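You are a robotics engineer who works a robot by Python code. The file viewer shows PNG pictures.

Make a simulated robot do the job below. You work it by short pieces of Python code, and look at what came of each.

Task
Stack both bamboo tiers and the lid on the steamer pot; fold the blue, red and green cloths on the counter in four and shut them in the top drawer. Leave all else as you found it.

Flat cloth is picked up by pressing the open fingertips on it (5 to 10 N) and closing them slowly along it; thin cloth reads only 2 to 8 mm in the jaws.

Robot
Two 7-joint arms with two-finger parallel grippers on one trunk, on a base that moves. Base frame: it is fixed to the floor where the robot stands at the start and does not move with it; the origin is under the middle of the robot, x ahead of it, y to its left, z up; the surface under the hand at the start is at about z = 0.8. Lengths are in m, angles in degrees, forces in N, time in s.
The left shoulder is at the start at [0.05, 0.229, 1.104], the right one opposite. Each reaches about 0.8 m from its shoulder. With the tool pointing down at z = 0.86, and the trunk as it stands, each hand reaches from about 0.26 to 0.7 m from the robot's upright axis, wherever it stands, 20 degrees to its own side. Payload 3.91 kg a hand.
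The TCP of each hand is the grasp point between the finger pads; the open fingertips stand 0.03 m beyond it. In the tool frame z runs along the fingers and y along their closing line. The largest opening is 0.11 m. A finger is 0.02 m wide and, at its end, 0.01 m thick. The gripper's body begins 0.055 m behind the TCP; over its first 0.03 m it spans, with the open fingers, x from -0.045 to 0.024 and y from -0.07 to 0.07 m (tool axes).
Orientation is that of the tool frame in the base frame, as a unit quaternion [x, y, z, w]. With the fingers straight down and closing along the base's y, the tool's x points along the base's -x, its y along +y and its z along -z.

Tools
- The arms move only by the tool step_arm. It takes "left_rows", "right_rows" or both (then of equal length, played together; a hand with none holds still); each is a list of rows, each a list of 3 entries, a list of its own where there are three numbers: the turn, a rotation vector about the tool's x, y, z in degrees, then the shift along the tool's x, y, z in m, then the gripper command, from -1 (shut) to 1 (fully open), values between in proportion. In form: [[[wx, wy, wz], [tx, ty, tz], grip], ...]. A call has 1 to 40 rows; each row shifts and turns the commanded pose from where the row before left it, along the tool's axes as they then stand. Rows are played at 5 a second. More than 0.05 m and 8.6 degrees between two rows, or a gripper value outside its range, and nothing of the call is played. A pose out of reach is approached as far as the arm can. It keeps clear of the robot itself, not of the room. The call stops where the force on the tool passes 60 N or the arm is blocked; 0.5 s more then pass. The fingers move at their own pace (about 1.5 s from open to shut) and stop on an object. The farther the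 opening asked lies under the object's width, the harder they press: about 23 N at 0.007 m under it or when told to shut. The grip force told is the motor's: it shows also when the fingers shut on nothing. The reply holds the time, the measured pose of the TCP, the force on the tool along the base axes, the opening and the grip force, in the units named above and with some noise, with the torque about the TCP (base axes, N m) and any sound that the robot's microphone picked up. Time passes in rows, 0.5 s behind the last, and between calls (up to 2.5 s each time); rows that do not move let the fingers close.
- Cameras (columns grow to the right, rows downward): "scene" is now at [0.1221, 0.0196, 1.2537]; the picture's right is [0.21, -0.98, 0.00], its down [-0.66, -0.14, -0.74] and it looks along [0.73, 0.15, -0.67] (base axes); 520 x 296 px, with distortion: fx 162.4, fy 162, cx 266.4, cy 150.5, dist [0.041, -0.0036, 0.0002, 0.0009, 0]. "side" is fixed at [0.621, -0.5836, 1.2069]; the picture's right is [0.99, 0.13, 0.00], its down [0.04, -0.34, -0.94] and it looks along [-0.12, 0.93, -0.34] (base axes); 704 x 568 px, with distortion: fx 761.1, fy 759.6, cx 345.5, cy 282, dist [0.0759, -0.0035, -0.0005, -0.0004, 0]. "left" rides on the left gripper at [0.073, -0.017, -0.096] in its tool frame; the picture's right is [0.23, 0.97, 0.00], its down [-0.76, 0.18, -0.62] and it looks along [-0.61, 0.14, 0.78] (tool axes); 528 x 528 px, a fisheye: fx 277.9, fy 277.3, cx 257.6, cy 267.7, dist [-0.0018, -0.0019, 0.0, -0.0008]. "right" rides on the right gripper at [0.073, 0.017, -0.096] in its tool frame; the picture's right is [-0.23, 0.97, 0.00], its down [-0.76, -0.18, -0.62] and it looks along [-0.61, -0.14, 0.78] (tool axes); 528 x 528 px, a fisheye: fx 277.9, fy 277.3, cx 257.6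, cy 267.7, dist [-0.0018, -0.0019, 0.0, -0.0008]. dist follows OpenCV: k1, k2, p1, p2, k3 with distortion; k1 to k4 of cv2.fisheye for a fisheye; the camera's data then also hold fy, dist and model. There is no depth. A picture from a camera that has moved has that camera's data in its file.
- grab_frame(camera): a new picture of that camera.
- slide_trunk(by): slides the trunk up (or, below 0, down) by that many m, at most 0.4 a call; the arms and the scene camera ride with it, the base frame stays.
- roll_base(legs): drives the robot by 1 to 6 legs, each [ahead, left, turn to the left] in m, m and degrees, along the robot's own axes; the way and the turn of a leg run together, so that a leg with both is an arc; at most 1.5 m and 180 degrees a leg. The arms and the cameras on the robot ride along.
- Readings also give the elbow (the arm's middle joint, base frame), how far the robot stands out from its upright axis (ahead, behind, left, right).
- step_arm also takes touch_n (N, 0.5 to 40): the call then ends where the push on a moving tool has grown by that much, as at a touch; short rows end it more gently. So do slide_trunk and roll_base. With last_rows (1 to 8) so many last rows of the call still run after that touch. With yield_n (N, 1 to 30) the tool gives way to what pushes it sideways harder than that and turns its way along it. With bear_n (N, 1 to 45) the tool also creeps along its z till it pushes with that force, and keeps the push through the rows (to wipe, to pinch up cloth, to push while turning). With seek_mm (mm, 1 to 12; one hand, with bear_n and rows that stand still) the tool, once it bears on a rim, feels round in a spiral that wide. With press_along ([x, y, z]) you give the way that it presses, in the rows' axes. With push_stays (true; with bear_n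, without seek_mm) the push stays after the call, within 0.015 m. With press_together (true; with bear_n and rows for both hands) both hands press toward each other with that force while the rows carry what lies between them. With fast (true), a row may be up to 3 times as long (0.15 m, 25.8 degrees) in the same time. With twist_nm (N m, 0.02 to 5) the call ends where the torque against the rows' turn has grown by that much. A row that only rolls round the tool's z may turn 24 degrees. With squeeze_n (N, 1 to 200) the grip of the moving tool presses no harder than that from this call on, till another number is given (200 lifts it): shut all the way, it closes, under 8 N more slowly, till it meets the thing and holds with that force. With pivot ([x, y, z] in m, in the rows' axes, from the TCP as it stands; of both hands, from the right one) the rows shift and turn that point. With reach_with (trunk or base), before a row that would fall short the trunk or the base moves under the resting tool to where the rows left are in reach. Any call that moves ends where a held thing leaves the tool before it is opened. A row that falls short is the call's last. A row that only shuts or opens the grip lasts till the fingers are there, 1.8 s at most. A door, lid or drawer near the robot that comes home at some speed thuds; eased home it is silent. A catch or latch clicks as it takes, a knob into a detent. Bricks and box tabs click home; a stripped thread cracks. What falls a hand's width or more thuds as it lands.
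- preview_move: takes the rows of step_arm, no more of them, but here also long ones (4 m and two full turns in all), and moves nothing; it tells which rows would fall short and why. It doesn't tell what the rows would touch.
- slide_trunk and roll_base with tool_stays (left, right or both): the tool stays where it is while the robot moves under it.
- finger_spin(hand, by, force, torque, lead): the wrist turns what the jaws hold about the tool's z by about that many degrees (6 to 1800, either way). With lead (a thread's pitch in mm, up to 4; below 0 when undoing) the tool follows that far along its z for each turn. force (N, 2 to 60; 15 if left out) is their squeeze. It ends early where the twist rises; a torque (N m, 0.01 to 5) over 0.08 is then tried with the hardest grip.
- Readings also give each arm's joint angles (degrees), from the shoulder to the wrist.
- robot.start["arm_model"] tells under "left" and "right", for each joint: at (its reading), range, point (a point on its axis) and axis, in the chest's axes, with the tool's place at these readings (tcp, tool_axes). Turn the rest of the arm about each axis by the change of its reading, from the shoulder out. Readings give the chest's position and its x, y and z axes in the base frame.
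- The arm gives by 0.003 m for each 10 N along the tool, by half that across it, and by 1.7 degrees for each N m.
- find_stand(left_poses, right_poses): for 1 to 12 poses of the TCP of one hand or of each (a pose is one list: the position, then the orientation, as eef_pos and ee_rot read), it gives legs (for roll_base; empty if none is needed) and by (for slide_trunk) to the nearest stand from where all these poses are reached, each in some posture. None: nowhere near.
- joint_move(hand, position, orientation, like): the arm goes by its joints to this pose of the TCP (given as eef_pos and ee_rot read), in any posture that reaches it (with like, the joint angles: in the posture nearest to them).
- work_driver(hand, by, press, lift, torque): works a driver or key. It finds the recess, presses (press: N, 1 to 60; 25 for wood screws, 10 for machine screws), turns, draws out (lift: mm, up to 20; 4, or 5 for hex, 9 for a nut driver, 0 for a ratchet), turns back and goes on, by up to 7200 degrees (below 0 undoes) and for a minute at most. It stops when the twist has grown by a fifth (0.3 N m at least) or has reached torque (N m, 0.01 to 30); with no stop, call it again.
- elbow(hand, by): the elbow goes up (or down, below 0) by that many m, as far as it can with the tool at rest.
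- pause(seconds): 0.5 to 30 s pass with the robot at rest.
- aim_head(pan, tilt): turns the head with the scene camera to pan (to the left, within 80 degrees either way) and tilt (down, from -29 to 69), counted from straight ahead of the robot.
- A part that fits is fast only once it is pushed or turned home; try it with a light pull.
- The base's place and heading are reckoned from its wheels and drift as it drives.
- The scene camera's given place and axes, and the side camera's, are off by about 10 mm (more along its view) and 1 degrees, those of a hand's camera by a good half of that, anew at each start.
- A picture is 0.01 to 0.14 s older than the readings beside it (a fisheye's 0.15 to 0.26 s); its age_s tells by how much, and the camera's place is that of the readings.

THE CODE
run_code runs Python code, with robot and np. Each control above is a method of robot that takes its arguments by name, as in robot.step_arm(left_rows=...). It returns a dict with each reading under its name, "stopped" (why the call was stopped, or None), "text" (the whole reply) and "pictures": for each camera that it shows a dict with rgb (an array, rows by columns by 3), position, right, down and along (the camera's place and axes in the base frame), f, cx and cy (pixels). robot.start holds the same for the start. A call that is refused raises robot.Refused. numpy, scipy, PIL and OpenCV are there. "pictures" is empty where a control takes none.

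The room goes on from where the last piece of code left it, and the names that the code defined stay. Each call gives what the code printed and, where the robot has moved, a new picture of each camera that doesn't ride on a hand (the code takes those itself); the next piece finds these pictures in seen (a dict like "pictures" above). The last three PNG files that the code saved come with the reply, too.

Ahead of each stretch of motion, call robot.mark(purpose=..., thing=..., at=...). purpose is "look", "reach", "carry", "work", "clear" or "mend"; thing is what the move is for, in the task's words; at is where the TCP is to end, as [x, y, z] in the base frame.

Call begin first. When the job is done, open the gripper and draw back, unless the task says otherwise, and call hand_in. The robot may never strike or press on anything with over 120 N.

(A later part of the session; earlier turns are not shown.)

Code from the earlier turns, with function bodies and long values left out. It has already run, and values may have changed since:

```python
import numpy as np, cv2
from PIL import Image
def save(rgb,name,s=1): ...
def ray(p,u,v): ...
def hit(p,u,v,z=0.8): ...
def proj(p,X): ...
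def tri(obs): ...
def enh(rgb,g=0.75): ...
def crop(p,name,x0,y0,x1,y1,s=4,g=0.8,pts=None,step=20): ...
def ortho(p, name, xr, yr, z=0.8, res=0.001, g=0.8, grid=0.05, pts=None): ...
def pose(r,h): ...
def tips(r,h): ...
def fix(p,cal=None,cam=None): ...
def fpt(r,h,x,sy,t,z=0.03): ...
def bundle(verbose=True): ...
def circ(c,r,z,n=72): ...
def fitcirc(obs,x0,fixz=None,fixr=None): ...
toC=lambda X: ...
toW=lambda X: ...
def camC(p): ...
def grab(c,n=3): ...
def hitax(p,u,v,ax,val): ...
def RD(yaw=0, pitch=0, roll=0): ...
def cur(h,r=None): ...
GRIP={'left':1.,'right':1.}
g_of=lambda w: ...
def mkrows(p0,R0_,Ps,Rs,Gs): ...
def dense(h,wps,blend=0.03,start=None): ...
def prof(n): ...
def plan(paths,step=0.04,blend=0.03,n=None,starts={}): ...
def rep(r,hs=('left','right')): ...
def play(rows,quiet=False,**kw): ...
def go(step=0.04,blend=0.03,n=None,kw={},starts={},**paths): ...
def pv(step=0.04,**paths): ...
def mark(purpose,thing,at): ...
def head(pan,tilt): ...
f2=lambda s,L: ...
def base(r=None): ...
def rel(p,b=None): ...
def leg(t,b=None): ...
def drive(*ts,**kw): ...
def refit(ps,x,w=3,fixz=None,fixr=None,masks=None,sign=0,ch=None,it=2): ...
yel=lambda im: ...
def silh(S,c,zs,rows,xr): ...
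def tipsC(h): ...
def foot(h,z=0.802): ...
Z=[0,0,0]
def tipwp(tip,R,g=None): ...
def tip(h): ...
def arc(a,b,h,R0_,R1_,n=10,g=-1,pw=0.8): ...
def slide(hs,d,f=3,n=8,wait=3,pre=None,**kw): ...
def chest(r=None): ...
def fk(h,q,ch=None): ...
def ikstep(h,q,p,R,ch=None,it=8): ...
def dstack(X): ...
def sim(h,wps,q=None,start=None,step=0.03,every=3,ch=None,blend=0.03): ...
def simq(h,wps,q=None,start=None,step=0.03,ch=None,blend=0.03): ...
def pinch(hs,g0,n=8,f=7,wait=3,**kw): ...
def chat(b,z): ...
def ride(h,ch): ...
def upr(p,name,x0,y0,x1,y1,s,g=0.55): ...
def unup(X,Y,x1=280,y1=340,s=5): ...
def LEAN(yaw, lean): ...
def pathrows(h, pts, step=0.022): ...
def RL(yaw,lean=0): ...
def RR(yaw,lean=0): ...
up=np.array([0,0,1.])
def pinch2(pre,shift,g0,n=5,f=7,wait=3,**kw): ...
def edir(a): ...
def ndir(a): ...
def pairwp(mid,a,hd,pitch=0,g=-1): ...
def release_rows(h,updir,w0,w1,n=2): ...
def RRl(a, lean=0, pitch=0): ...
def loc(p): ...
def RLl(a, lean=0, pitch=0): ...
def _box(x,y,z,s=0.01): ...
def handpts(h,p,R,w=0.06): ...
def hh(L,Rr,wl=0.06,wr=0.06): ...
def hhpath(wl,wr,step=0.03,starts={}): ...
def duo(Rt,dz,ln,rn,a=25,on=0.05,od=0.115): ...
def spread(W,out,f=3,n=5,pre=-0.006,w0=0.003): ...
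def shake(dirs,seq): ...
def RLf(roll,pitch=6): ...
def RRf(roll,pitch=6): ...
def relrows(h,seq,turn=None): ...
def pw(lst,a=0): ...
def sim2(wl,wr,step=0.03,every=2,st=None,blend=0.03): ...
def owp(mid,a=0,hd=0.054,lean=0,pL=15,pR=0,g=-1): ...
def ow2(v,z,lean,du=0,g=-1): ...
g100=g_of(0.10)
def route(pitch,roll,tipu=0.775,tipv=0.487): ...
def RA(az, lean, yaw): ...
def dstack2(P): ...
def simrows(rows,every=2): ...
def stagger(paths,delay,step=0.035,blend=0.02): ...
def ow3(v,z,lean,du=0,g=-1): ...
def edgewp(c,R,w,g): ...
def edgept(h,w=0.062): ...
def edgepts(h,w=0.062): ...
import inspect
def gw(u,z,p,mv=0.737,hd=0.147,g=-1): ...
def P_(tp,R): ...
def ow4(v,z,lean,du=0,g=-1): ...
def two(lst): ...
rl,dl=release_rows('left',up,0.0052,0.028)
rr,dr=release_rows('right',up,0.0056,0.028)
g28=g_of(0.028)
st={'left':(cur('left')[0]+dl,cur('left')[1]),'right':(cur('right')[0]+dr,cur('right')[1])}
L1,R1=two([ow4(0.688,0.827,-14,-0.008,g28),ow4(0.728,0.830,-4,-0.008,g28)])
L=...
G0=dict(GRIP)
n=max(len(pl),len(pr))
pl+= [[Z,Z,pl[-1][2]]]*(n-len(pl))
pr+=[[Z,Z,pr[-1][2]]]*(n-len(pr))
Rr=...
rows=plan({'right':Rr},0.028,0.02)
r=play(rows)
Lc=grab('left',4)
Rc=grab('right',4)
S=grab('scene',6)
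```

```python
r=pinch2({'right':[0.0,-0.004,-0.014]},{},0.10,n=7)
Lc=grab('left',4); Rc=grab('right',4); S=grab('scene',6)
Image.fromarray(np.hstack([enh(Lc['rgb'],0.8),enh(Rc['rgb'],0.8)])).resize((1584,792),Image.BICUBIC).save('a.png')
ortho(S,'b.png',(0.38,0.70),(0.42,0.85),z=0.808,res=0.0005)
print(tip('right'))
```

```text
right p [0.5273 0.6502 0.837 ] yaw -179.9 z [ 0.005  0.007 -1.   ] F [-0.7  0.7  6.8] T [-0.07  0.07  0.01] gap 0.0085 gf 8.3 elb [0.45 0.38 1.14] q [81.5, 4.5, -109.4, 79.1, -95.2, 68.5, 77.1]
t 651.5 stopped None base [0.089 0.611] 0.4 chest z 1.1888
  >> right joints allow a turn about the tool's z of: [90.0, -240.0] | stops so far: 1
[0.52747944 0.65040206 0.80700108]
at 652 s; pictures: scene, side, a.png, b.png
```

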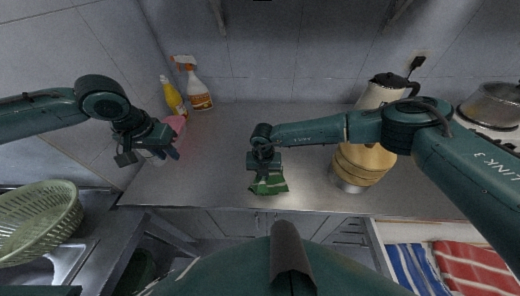

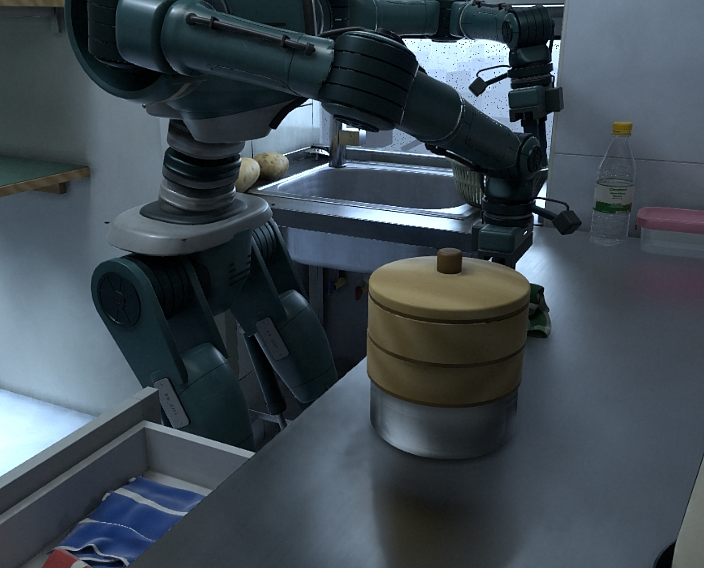

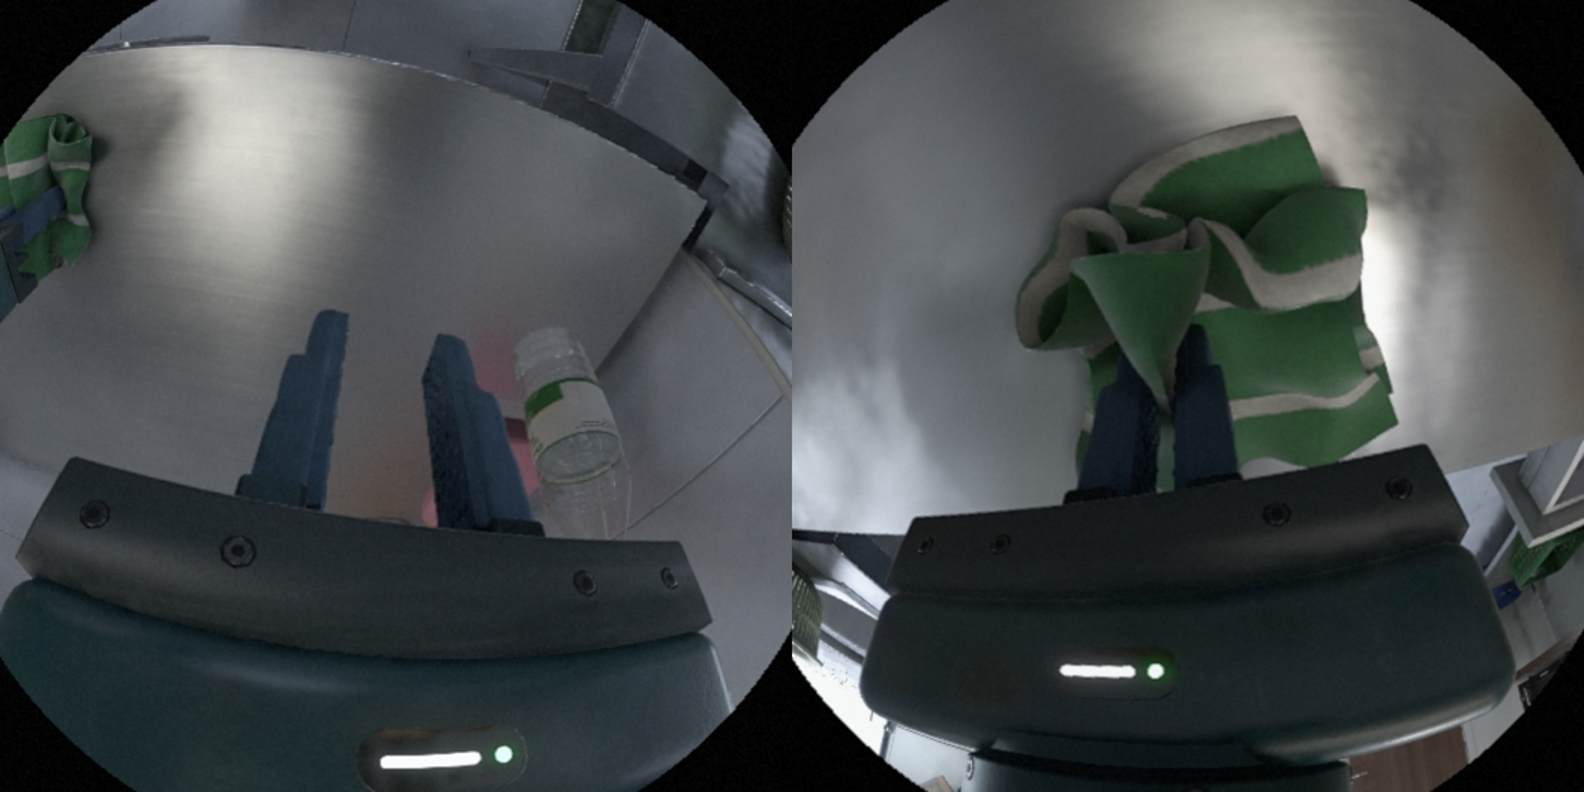

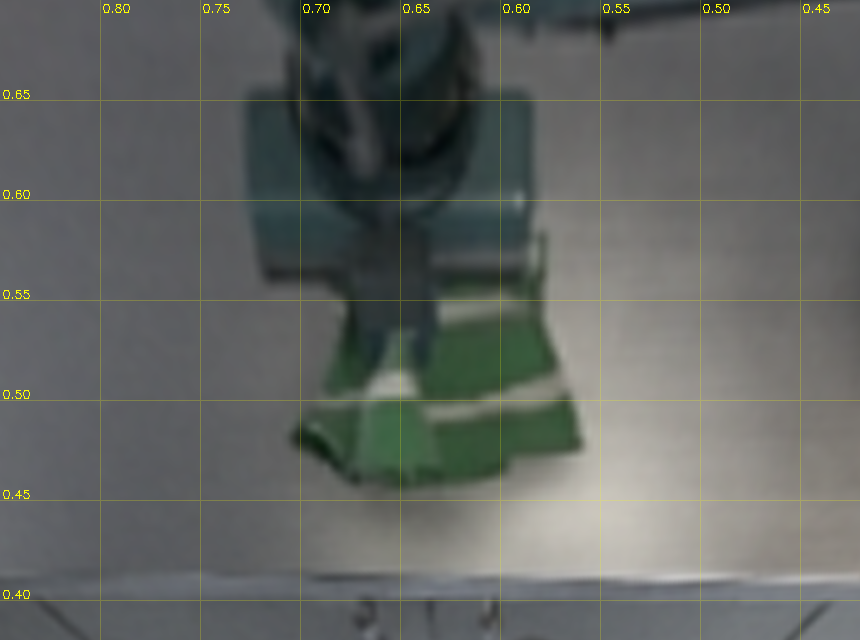

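```python
Rr=[tipwp((0.524,0.647,0.865),RRl(0,0,0),-1),tipwp((0.485,0.618,0.925),RRl(0,0,0),-1)]
rows=plan({'right':Rr},0.022,0.03); rows={h:[[Z,Z,-1]]+v for h,v in rows.items()}; simrows(rows,0)
mark('carry','green cloth',Rr[-1][0])
r=play(rows)
Lc=grab('left',4); Rc=grab('right',4); S=grab('scene',6); SD=grab('side',4)
Image.fromarray(np.hstack([enh(Lc['rgb'],0.8),enh(Rc['rgb'],0.8)])).resize((1584,792),Image.BICUBIC).save('a.png')
crop(S,'b.png',220,130,320,220,s=8,g=0.6,step=10)
crop(SD,'c.png',390,150,570,300,s=5,g=0.6)
print(tip('right'))
```

```text
min arm-arm 0.180 arm-hand 0.146 hand-hand 0.139 stack 0.106 err 0.000
right p [0.4857 0.6188 0.9518] yaw -179.9 z [-0.006 -0.003 -1.   ] F [ 0.3  0.5 -0.1] T [-0.09  0.04  0.02] gap 0.0081 gf 7.1 elb [0.44 0.33 1.2 ] q [93.7, 14.4, -102.6, 100.4, -88.2, 78.0, 85.3]
t 654.0 stopped None base [0.089 0.611] 0.4 chest z 1.1888
  >> right joints allow a turn about the tool's z of: [90.0, -250.0] | stops so far: 1
[0.48549745 0.61870757 0.9218006 ]
at 654 s; pictures: scene, side, a.png, b.png, c.png
```

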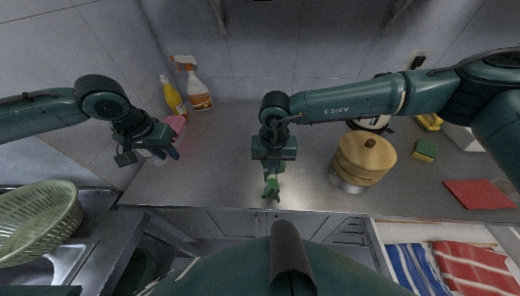

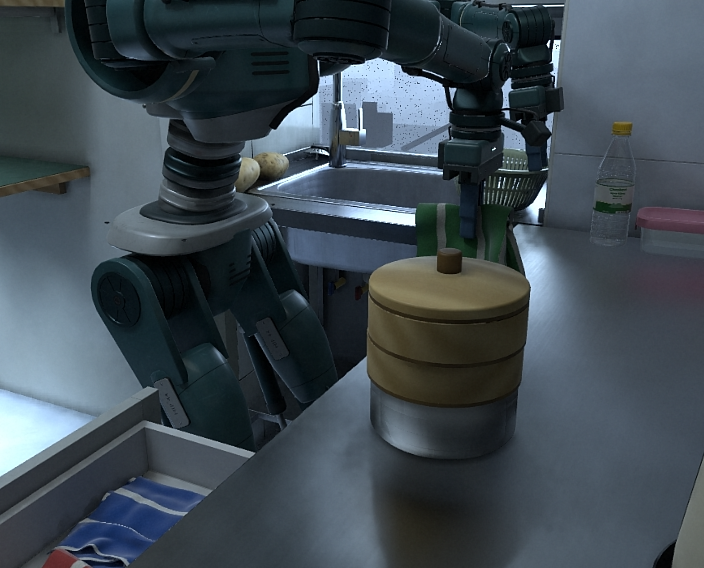

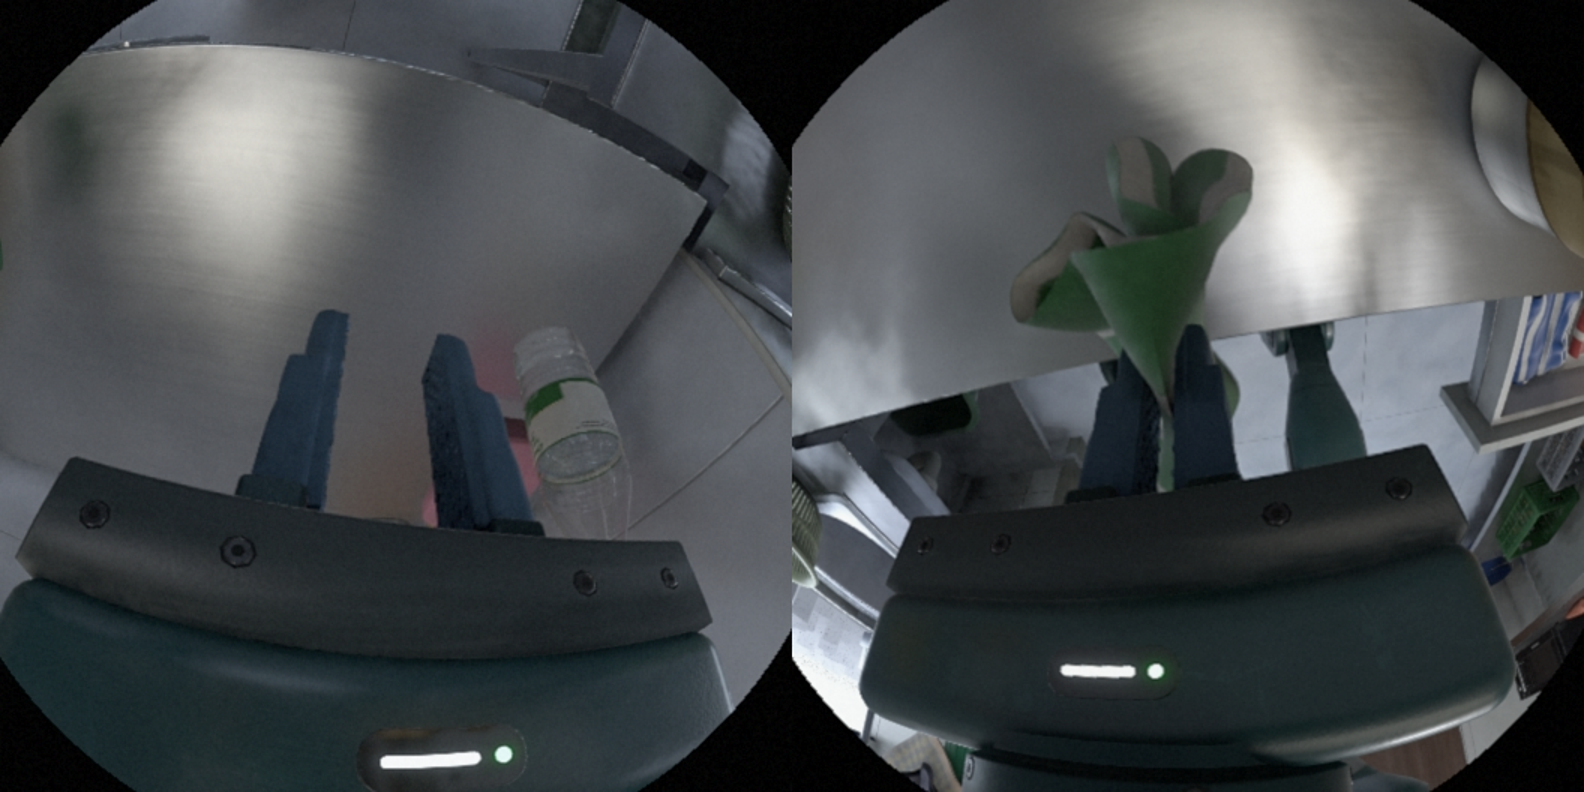

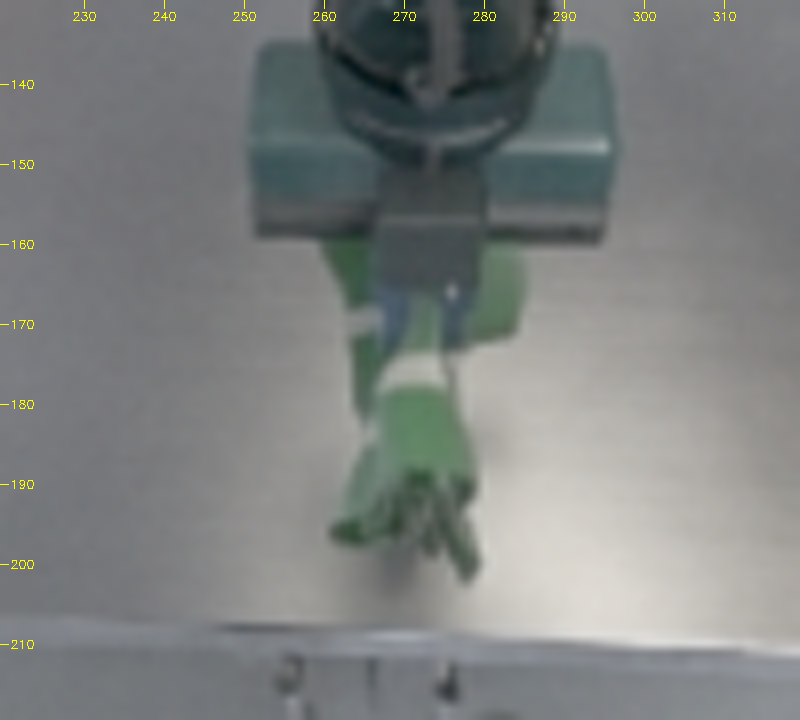

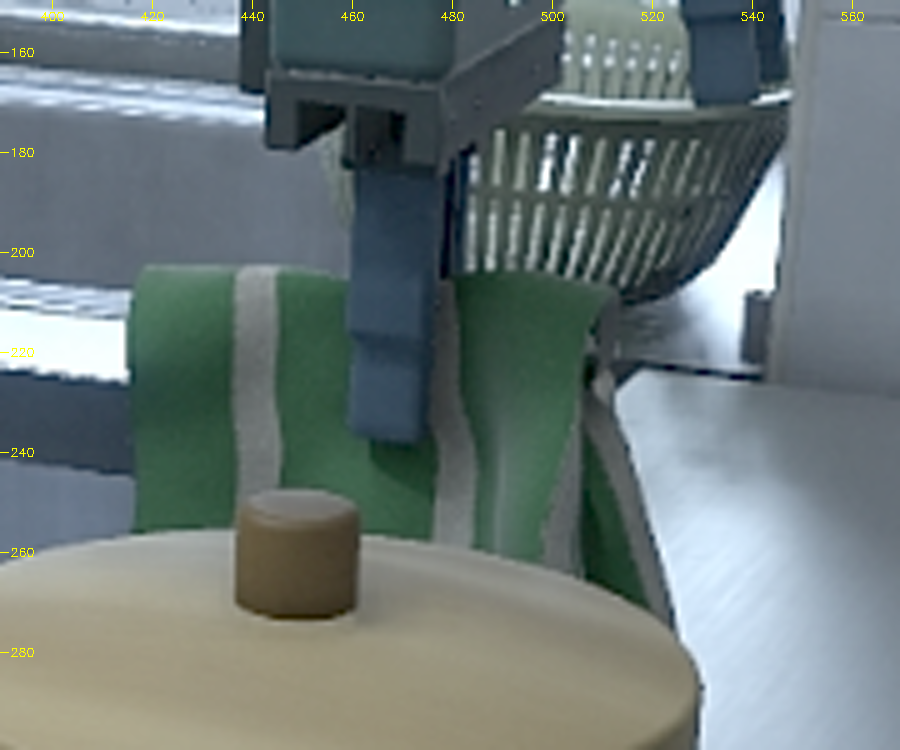

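```python
Rr=[tipwp((0.43,0.565,0.955),RRl(0,0,-3),-1),tipwp((0.372,0.47,0.967),RRl(0,0,-6),-1),tipwp((0.356,0.33,0.963),RRl(0,0,-7),-1),tipwp((0.322,0.08,0.93),RRl(0,0,-2),-1),tipwp((0.292,-0.08,0.865),RRl(0,0,0),-1),tipwp((0.290,-0.112,0.815),RRl(0,0,0),-1)]
rows=plan({'right':Rr},0.036,0.04); simrows(rows,3)
r=robot.preview_move(right_rows=rows['right']); print(len(rows['right']),r['text'])
if 'every row' in r['text']:
    mark('carry','green cloth',Rr[-1][0])
    r=play(rows)
    Rc=grab('right',4); S=grab('scene',6); SD=grab('side',4)
    Image.fromarray(enh(Rc['rgb'],0.7)).resize((1056,1056),Image.BICUBIC).save('a.png')
    crop(S,'b.png',370,180,520,296,s=7,g=0.6,step=10)
    crop(SD,'c.png',0,250,330,568,s=3,g=0.6)
    print(tip('right'))
```

```text
1 L [0.495 0.919 0.989] [ 90  72 -93 122  81 -81  50] R [0.478 0.611 0.957] [  94   16 -102  103  -88   78   86] aa 0.199 ah 0.184 hh 0.168 stack 0.146 err 0.000
4 L [0.495 0.919 0.989] [ 90  72 -93 122  81 -81  50] R [0.419 0.544 0.987] [  98   30 -101  122  -84   81   90] aa 0.267 ah 0.256 hh 0.236 stack 0.126 err 0.000
7 L [0.495 0.919 0.989] [ 90  72 -93 122  81 -81  50] R [0.374 0.449 0.996] [ 101   52 -102  137  -82   83   83] aa 0.366 ah 0.353 hh 0.333 stack 0.117 err 0.000
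10 L [0.495 0.919 0.989] [ 90  72 -93 122  81 -81  50] R [0.361 0.342 0.993] [ 103   77 -105  140  -84   89   62] aa 0.473 ah 0.459 hh 0.440 stack 0.118 err 0.000
13 L [0.495 0.919 0.989] [ 90  72 -93 122  81 -81  50] R [0.346 0.237 0.981] [ 103  100 -106  135  -91   93   36] aa 0.580 ah 0.567 hh 0.548 stack 0.118 err 0.000
16 L [0.495 0.919 0.989] [ 90  72 -93 122  81 -81  50] R [0.331 0.131 0.967] [ 102  112 -105  123  -95   92   11] aa 0.688 ah 0.673 hh 0.655 stack 0.165 err 0.000
19 L [0.495 0.919 0.989] [ 90  72 -93 122  81 -81  50] R [0.313 0.029 0.939] [ 102  116 -108  105  -97   86  -10] aa 0.791 ah 0.775 hh 0.759 stack 0.241 err 0.000
22 L [0.495 0.919 0.989] [ 90  72 -93 122  81 -81  50] R [ 0.295 -0.067  0.897] [ 104  111 -116   81  -93   77  -29] aa 0.817 ah 0.804 hh 0.859 stack 0.326 err 0.000
25 L [0.495 0.919 0.989] [ 90  72 -93 122  81 -81  50] R [ 0.29  -0.112  0.845] [ 108  102 -134   62  -80   65  -40] aa 0.806 ah 0.795 hh 0.907 stack 0.366 err 0.000
min arm-arm 0.199 arm-hand 0.184 hand-hand 0.168 stack 0.115 err 0.000
25 every row is in reach
right p [ 0.288  -0.1126  0.8462] yaw 179.8 z [-0.002 -0.002 -1.   ] F [ 0.4  0.7 -0.1] T [-0.09  0.05  0.02] gap 0.0081 gf 7.3 elb [0.09 0.08 1.16] q [107.0, 102.7, -132.5, 62.8, -81.1, 65.3, -40.1]
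t 659.8 stopped None base [0.089 0.611] 0.4 chest z 1.1871
  >> right joints allow a turn about the tool's z of: [210.0, -130.0] | stops so far: 1
[ 0.28795339 -0.11264036  0.81620012]
at 660 s; pictures: scene, side, a.png, b.png, c.png
```

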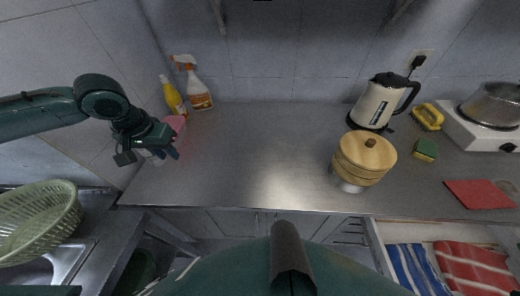

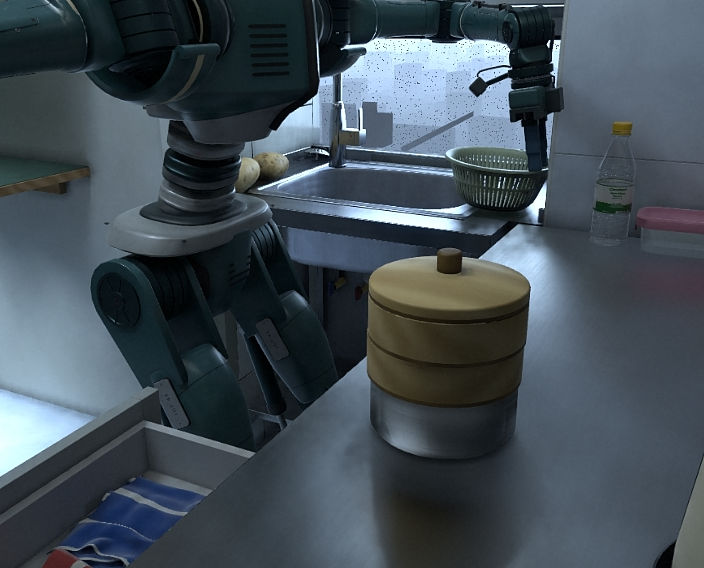

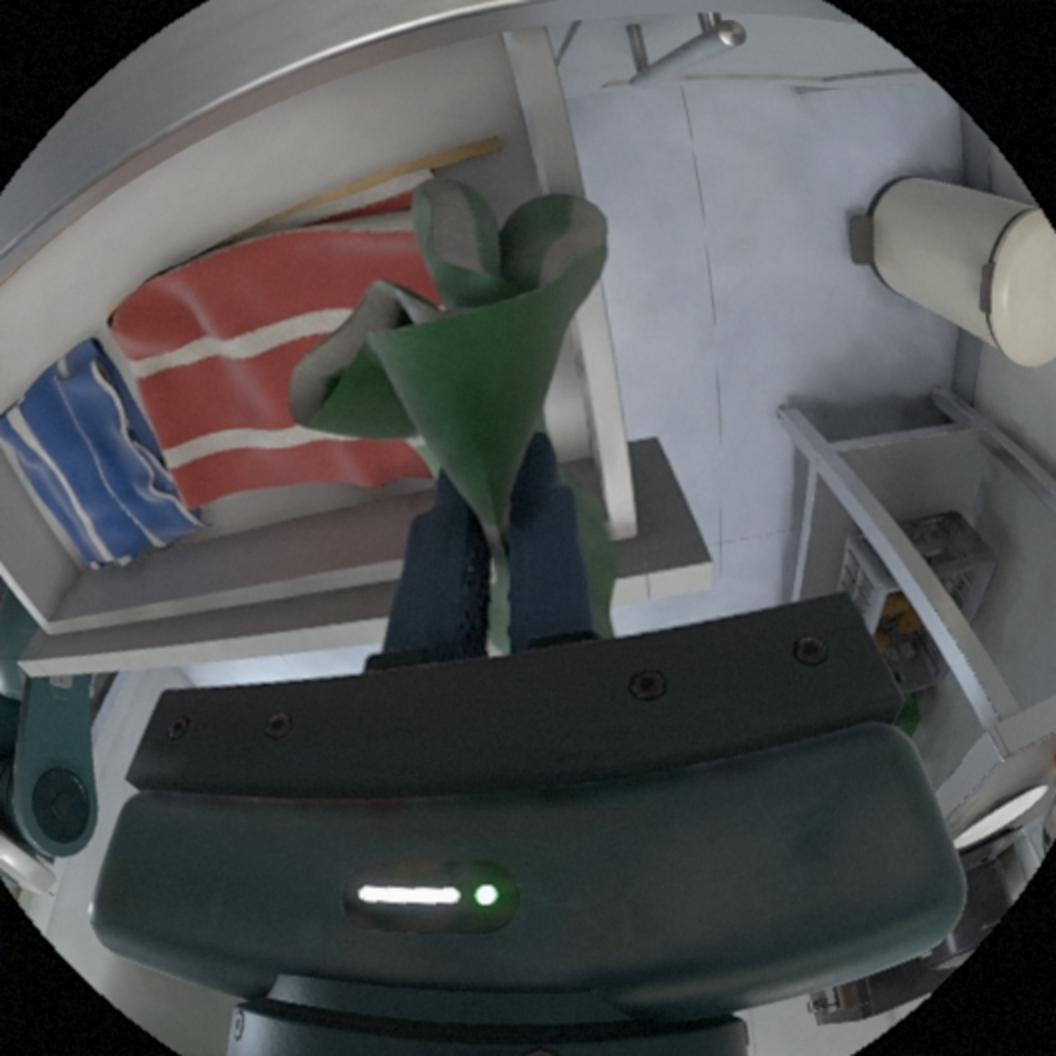

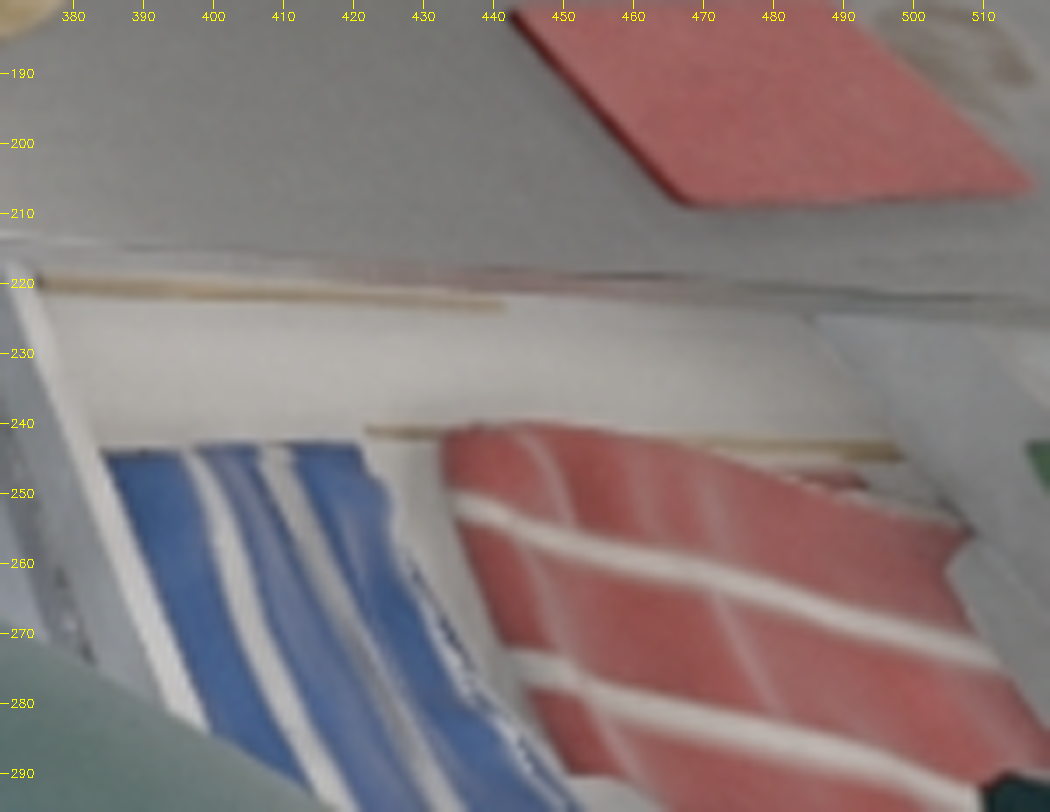

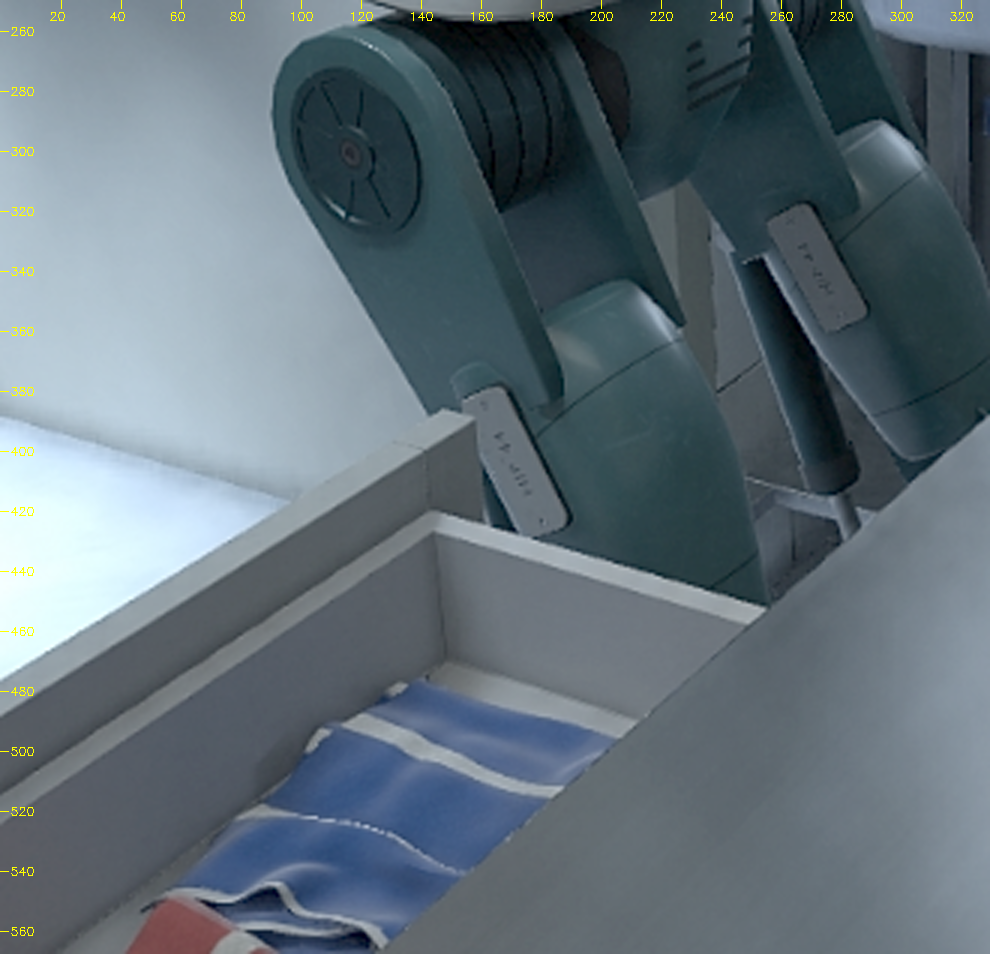

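```python
print(Rc['position'])
for nm,px in [('lower tube',(220,91)),('upper tube',(285,98)),('upper side',(303,118)),('spine far',(147,195)),('near part',(307,290))]:
    print(nm,[np.round(hit(Rc,*px,z=z),3).tolist() for z in (0.74,0.76,0.78,0.80,0.82)])
ortho(Rc,'a.png',(0.17,0.45),(-0.2,0.3),z=0.688,res=0.0005,grid=0.02,g=0.7)
print(tri([(Rc,54,158),(S,433,242)]), tri([(Rc,94,254),(S,451,290)]))
```

```text
[ 0.36710517 -0.13176435  0.94679712]
lower tube [[0.366, -0.107, 0.74], [0.366, -0.109, 0.76], [0.366, -0.112, 0.78], [0.366, -0.114, 0.8], [0.366, -0.116, 0.82]]
upper tube [[0.35, -0.15, 0.74], [0.352, -0.148, 0.76], [0.353, -0.146, 0.78], [0.355, -0.145, 0.8], [0.357, -0.143, 0.82]]
upper side [[0.333, -0.16, 0.74], [0.336, -0.157, 0.76], [0.34, -0.154, 0.78], [0.343, -0.152, 0.8], [0.346, -0.149, 0.82]]
spine far [[0.303, -0.024, 0.74], [0.309, -0.035, 0.76], [0.316, -0.045, 0.78], [0.322, -0.055, 0.8], [0.328, -0.066, 0.82]]
near part [[0.165, -0.14, 0.74], [0.184, -0.139, 0.76], [0.204, -0.138, 0.78], [0.223, -0.137, 0.8], [0.243, -0.137, 0.82]]
(array([0.36687336, 0.08103945, 0.70399202]), [array([0.9, 1.2]), array([-0.4, -0.6])]) (array([0.24369193, 0.10244345, 0.69790595]), [array([-1.2, -1.6]), array([1.1, 1.2])])
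at 660 s; pictures: a.png
```

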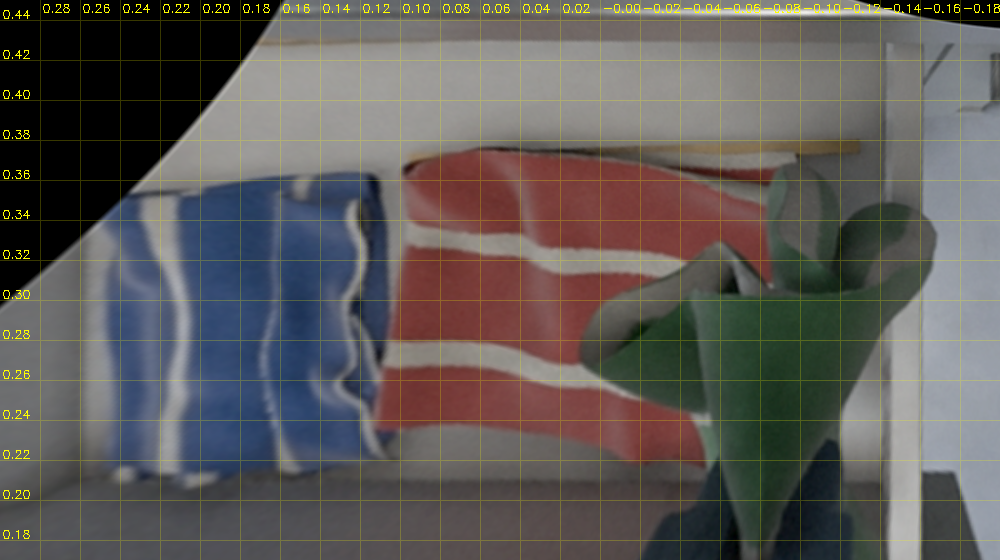

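```python
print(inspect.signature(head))
mark('look','top drawer',cur('right')[0])
head(-42,56)
S=grab('scene',6)
crop(S,'a.png',200,70,440,260,s=5,g=0.7)
Rr=[tipwp((0.290,-0.098,0.792),RRl(0,-5,0),-1),tipwp((0.290,-0.087,0.766),RRl(0,-9,0),-1),tipwp((0.290,-0.060,0.749),RRl(0,-3,0),-1),tipwp((0.290,-0.036,0.734),RRl(0,8,0),-1),tipwp((0.290,-0.024,0.720),RRl(0,16,0),-1)]
rows=plan({'right':Rr},0.018,0.01); simrows(rows,2)
r=robot.preview_move(right_rows=rows['right']); print(len(rows['right']),r['text'])
```

```text
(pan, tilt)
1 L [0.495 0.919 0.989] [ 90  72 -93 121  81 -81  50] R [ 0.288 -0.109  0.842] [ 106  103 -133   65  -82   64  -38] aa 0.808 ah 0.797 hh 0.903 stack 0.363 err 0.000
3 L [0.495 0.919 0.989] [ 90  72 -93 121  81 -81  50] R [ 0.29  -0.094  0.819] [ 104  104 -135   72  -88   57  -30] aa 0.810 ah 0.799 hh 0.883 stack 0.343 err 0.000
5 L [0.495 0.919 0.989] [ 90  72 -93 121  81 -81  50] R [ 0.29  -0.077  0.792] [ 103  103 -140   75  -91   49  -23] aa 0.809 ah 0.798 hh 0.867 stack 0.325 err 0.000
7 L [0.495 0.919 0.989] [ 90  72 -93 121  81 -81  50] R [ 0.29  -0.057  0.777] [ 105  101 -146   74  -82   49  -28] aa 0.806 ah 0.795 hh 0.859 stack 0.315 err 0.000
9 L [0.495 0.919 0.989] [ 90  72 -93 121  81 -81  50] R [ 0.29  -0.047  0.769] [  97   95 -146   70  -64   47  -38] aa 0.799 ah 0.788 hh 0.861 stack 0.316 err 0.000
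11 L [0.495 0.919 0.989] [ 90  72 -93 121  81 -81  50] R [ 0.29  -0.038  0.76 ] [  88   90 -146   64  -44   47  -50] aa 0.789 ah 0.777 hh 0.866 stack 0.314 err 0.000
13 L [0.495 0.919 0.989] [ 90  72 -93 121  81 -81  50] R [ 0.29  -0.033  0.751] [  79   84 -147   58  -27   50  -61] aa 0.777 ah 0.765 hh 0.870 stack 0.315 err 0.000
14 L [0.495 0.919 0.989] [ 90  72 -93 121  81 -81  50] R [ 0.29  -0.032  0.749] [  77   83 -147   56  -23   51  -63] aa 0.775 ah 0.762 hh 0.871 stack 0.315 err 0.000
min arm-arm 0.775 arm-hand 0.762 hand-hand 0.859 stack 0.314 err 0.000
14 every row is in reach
at 662 s; pictures: scene, side, a.png
```

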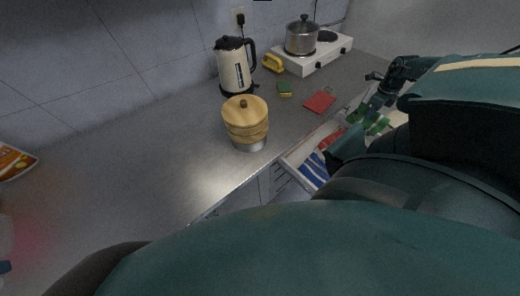

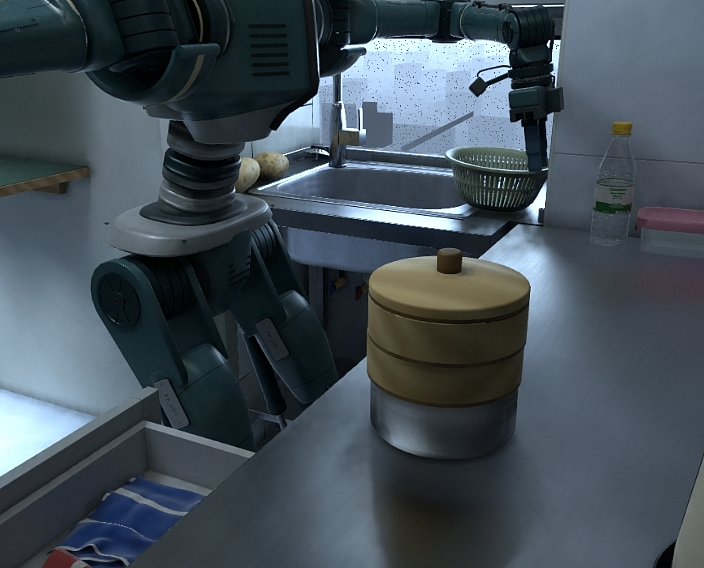

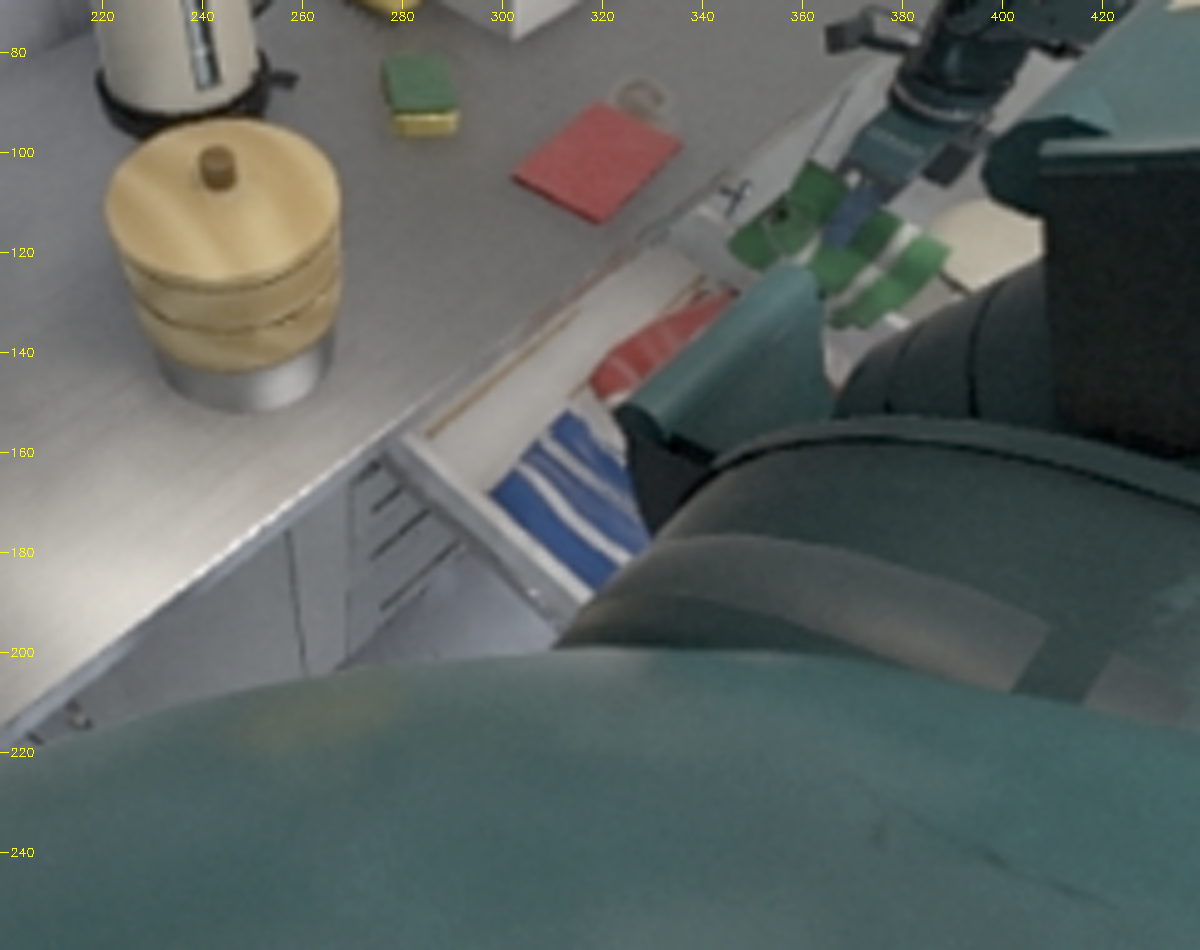

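```python
S=grab('scene',10)
crop(S,'a.png',335,90,400,145,s=16,g=0.6,step=5)
print(S['position'])
print(tri([(Rc,220,91),(S,346,120)]))
print(tri([(Rc,147,200),(S,355,113)]))
for px in [(366,133),(372,135),(389,120),(350,123)]:
    print(px,[np.round(hit(S,*px,z=z),3).tolist() for z in (0.74,0.76,0.78,0.80,0.83,0.86)])
```

```text
[0.18670701 0.5606717  1.32415502]
(array([ 0.36190343, -0.10878414,  0.74800124]), [array([2.9, 5. ]), array([-0.8, -0.4])])
(array([ 0.33010287, -0.07234279,  0.83451493]), [array([0., 0.]), array([-0., -0.])])
(366, 133) [[0.252, -0.112, 0.74], [0.25, -0.089, 0.76], [0.248, -0.066, 0.78], [0.245, -0.043, 0.8], [0.242, -0.008, 0.83], [0.239, 0.026, 0.86]]
(372, 135) [[0.228, -0.121, 0.74], [0.227, -0.097, 0.76], [0.225, -0.074, 0.78], [0.224, -0.051, 0.8], [0.222, -0.016, 0.83], [0.22, 0.019, 0.86]]
(389, 120) [[0.222, -0.267, 0.74], [0.221, -0.239, 0.76], [0.22, -0.211, 0.78], [0.218, -0.182, 0.8], [0.217, -0.14, 0.83], [0.215, -0.097, 0.86]]
(350, 123) [[0.336, -0.115, 0.74], [0.331, -0.092, 0.76], [0.326, -0.069, 0.78], [0.321, -0.046, 0.8], [0.313, -0.011, 0.83], [0.305, 0.024, 0.86]]
at 662 s; pictures: a.png
```

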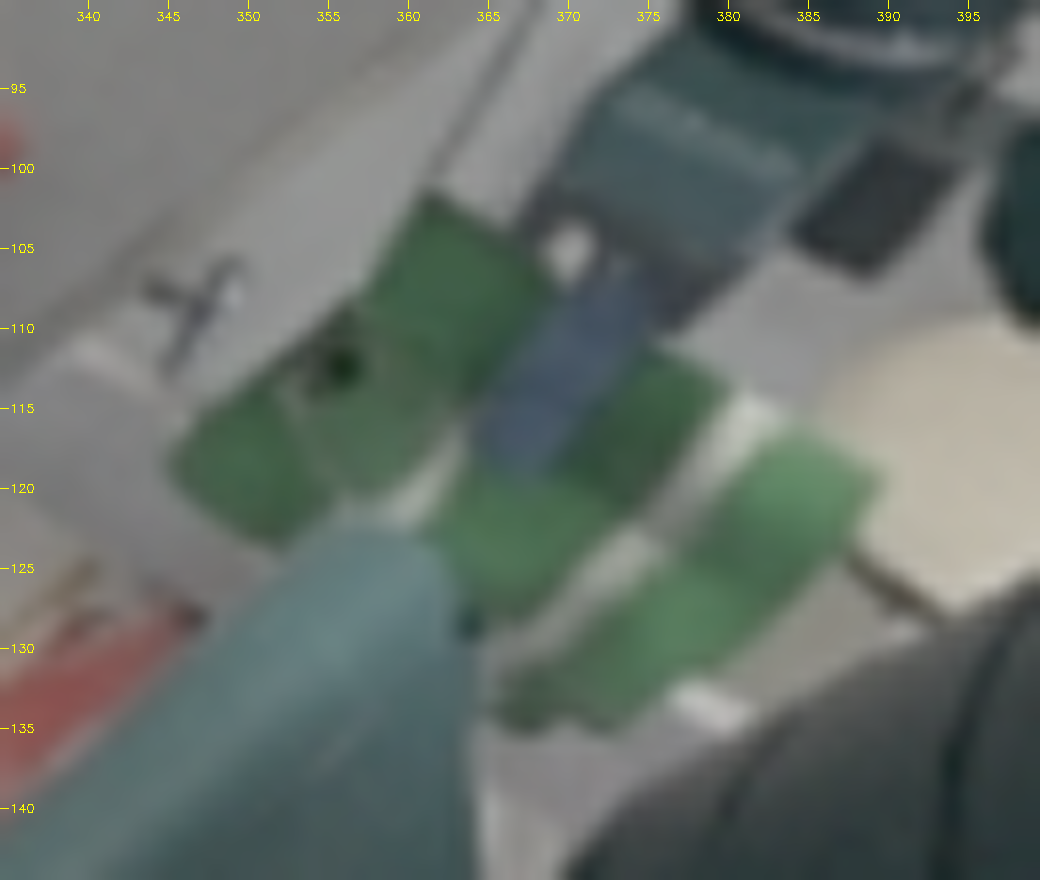

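```python
Rr=[tipwp((0.291,-0.099,0.790),RRl(0,-5,0),-1),tipwp((0.292,-0.088,0.763),RRl(0,-9,0),-1),tipwp((0.292,-0.060,0.748),RRl(0,-5,0),-1),tipwp((0.292,-0.036,0.735),RRl(0,2,0),-1),tipwp((0.292,-0.022,0.723),RRl(0,8,0),-1)]
rows=plan({'right':Rr},0.018,0.01); simrows(rows,3)
r=robot.preview_move(right_rows=rows['right']); print(len(rows['right']),r['text'])
if 'every row' in r['text']:
    mark('carry','green cloth',Rr[-1][0])
    r=play(rows)
    Rc=grab('right',4); S=grab('scene',8)
    Image.fromarray(enh(Rc['rgb'],0.7)).resize((1056,1056),Image.BICUBIC).save('a.png')
    crop(S,'b.png',290,90,400,190,s=9,g=0.6,step=10)
    print(tip('right'))
```

```text
1 L [0.495 0.919 0.989] [ 90  72 -93 121  81 -81  50] R [ 0.288 -0.109  0.842] [ 107  103 -133   64  -82   64  -38] aa 0.808 ah 0.797 hh 0.904 stack 0.363 err 0.000
4 L [0.495 0.919 0.989] [ 90  72 -93 121  81 -81  50] R [ 0.292 -0.089  0.803] [ 104  103 -138   73  -90   52  -26] aa 0.809 ah 0.798 hh 0.876 stack 0.335 err 0.000
7 L [0.495 0.919 0.989] [ 90  72 -93 121  81 -81  50] R [ 0.292 -0.054  0.776] [ 104  101 -145   76  -86   47  -24] aa 0.806 ah 0.795 hh 0.853 stack 0.309 err 0.000
10 L [0.495 0.919 0.989] [ 90  72 -93 121  81 -81  50] R [ 0.292 -0.031  0.759] [  92   94 -145   71  -61   44  -37] aa 0.796 ah 0.785 hh 0.850 stack 0.303 err 0.000
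12 L [0.495 0.919 0.989] [ 90  72 -93 121  81 -81  50] R [ 0.292 -0.026  0.753] [  89   91 -146   69  -51   43  -43] aa 0.791 ah 0.780 hh 0.851 stack 0.302 err 0.000
min arm-arm 0.791 arm-hand 0.780 hand-hand 0.849 stack 0.302 err 0.000
12 every row is in reach
right p [ 0.2913 -0.0259  0.7522] yaw -179.9 z [ 0.003  0.14  -0.99 ] F [0.4 0.  0.3] T [-0.07  0.07  0.02] gap 0.0081 gf 7.0 elb [0.15 0.08 1.17] q [69.7, 90.5, -127.8, 68.8, -49.9, 42.9, -44.4]
t 664.5 stopped None base [0.089 0.611] 0.4 chest z 1.1873
  >> right joints allow a turn about the tool's z of: [210.0, -120.0] | stops so far: 1
[ 0.29138329 -0.02167469  0.72249734]
at 665 s; pictures: scene, side, a.png, b.png
```

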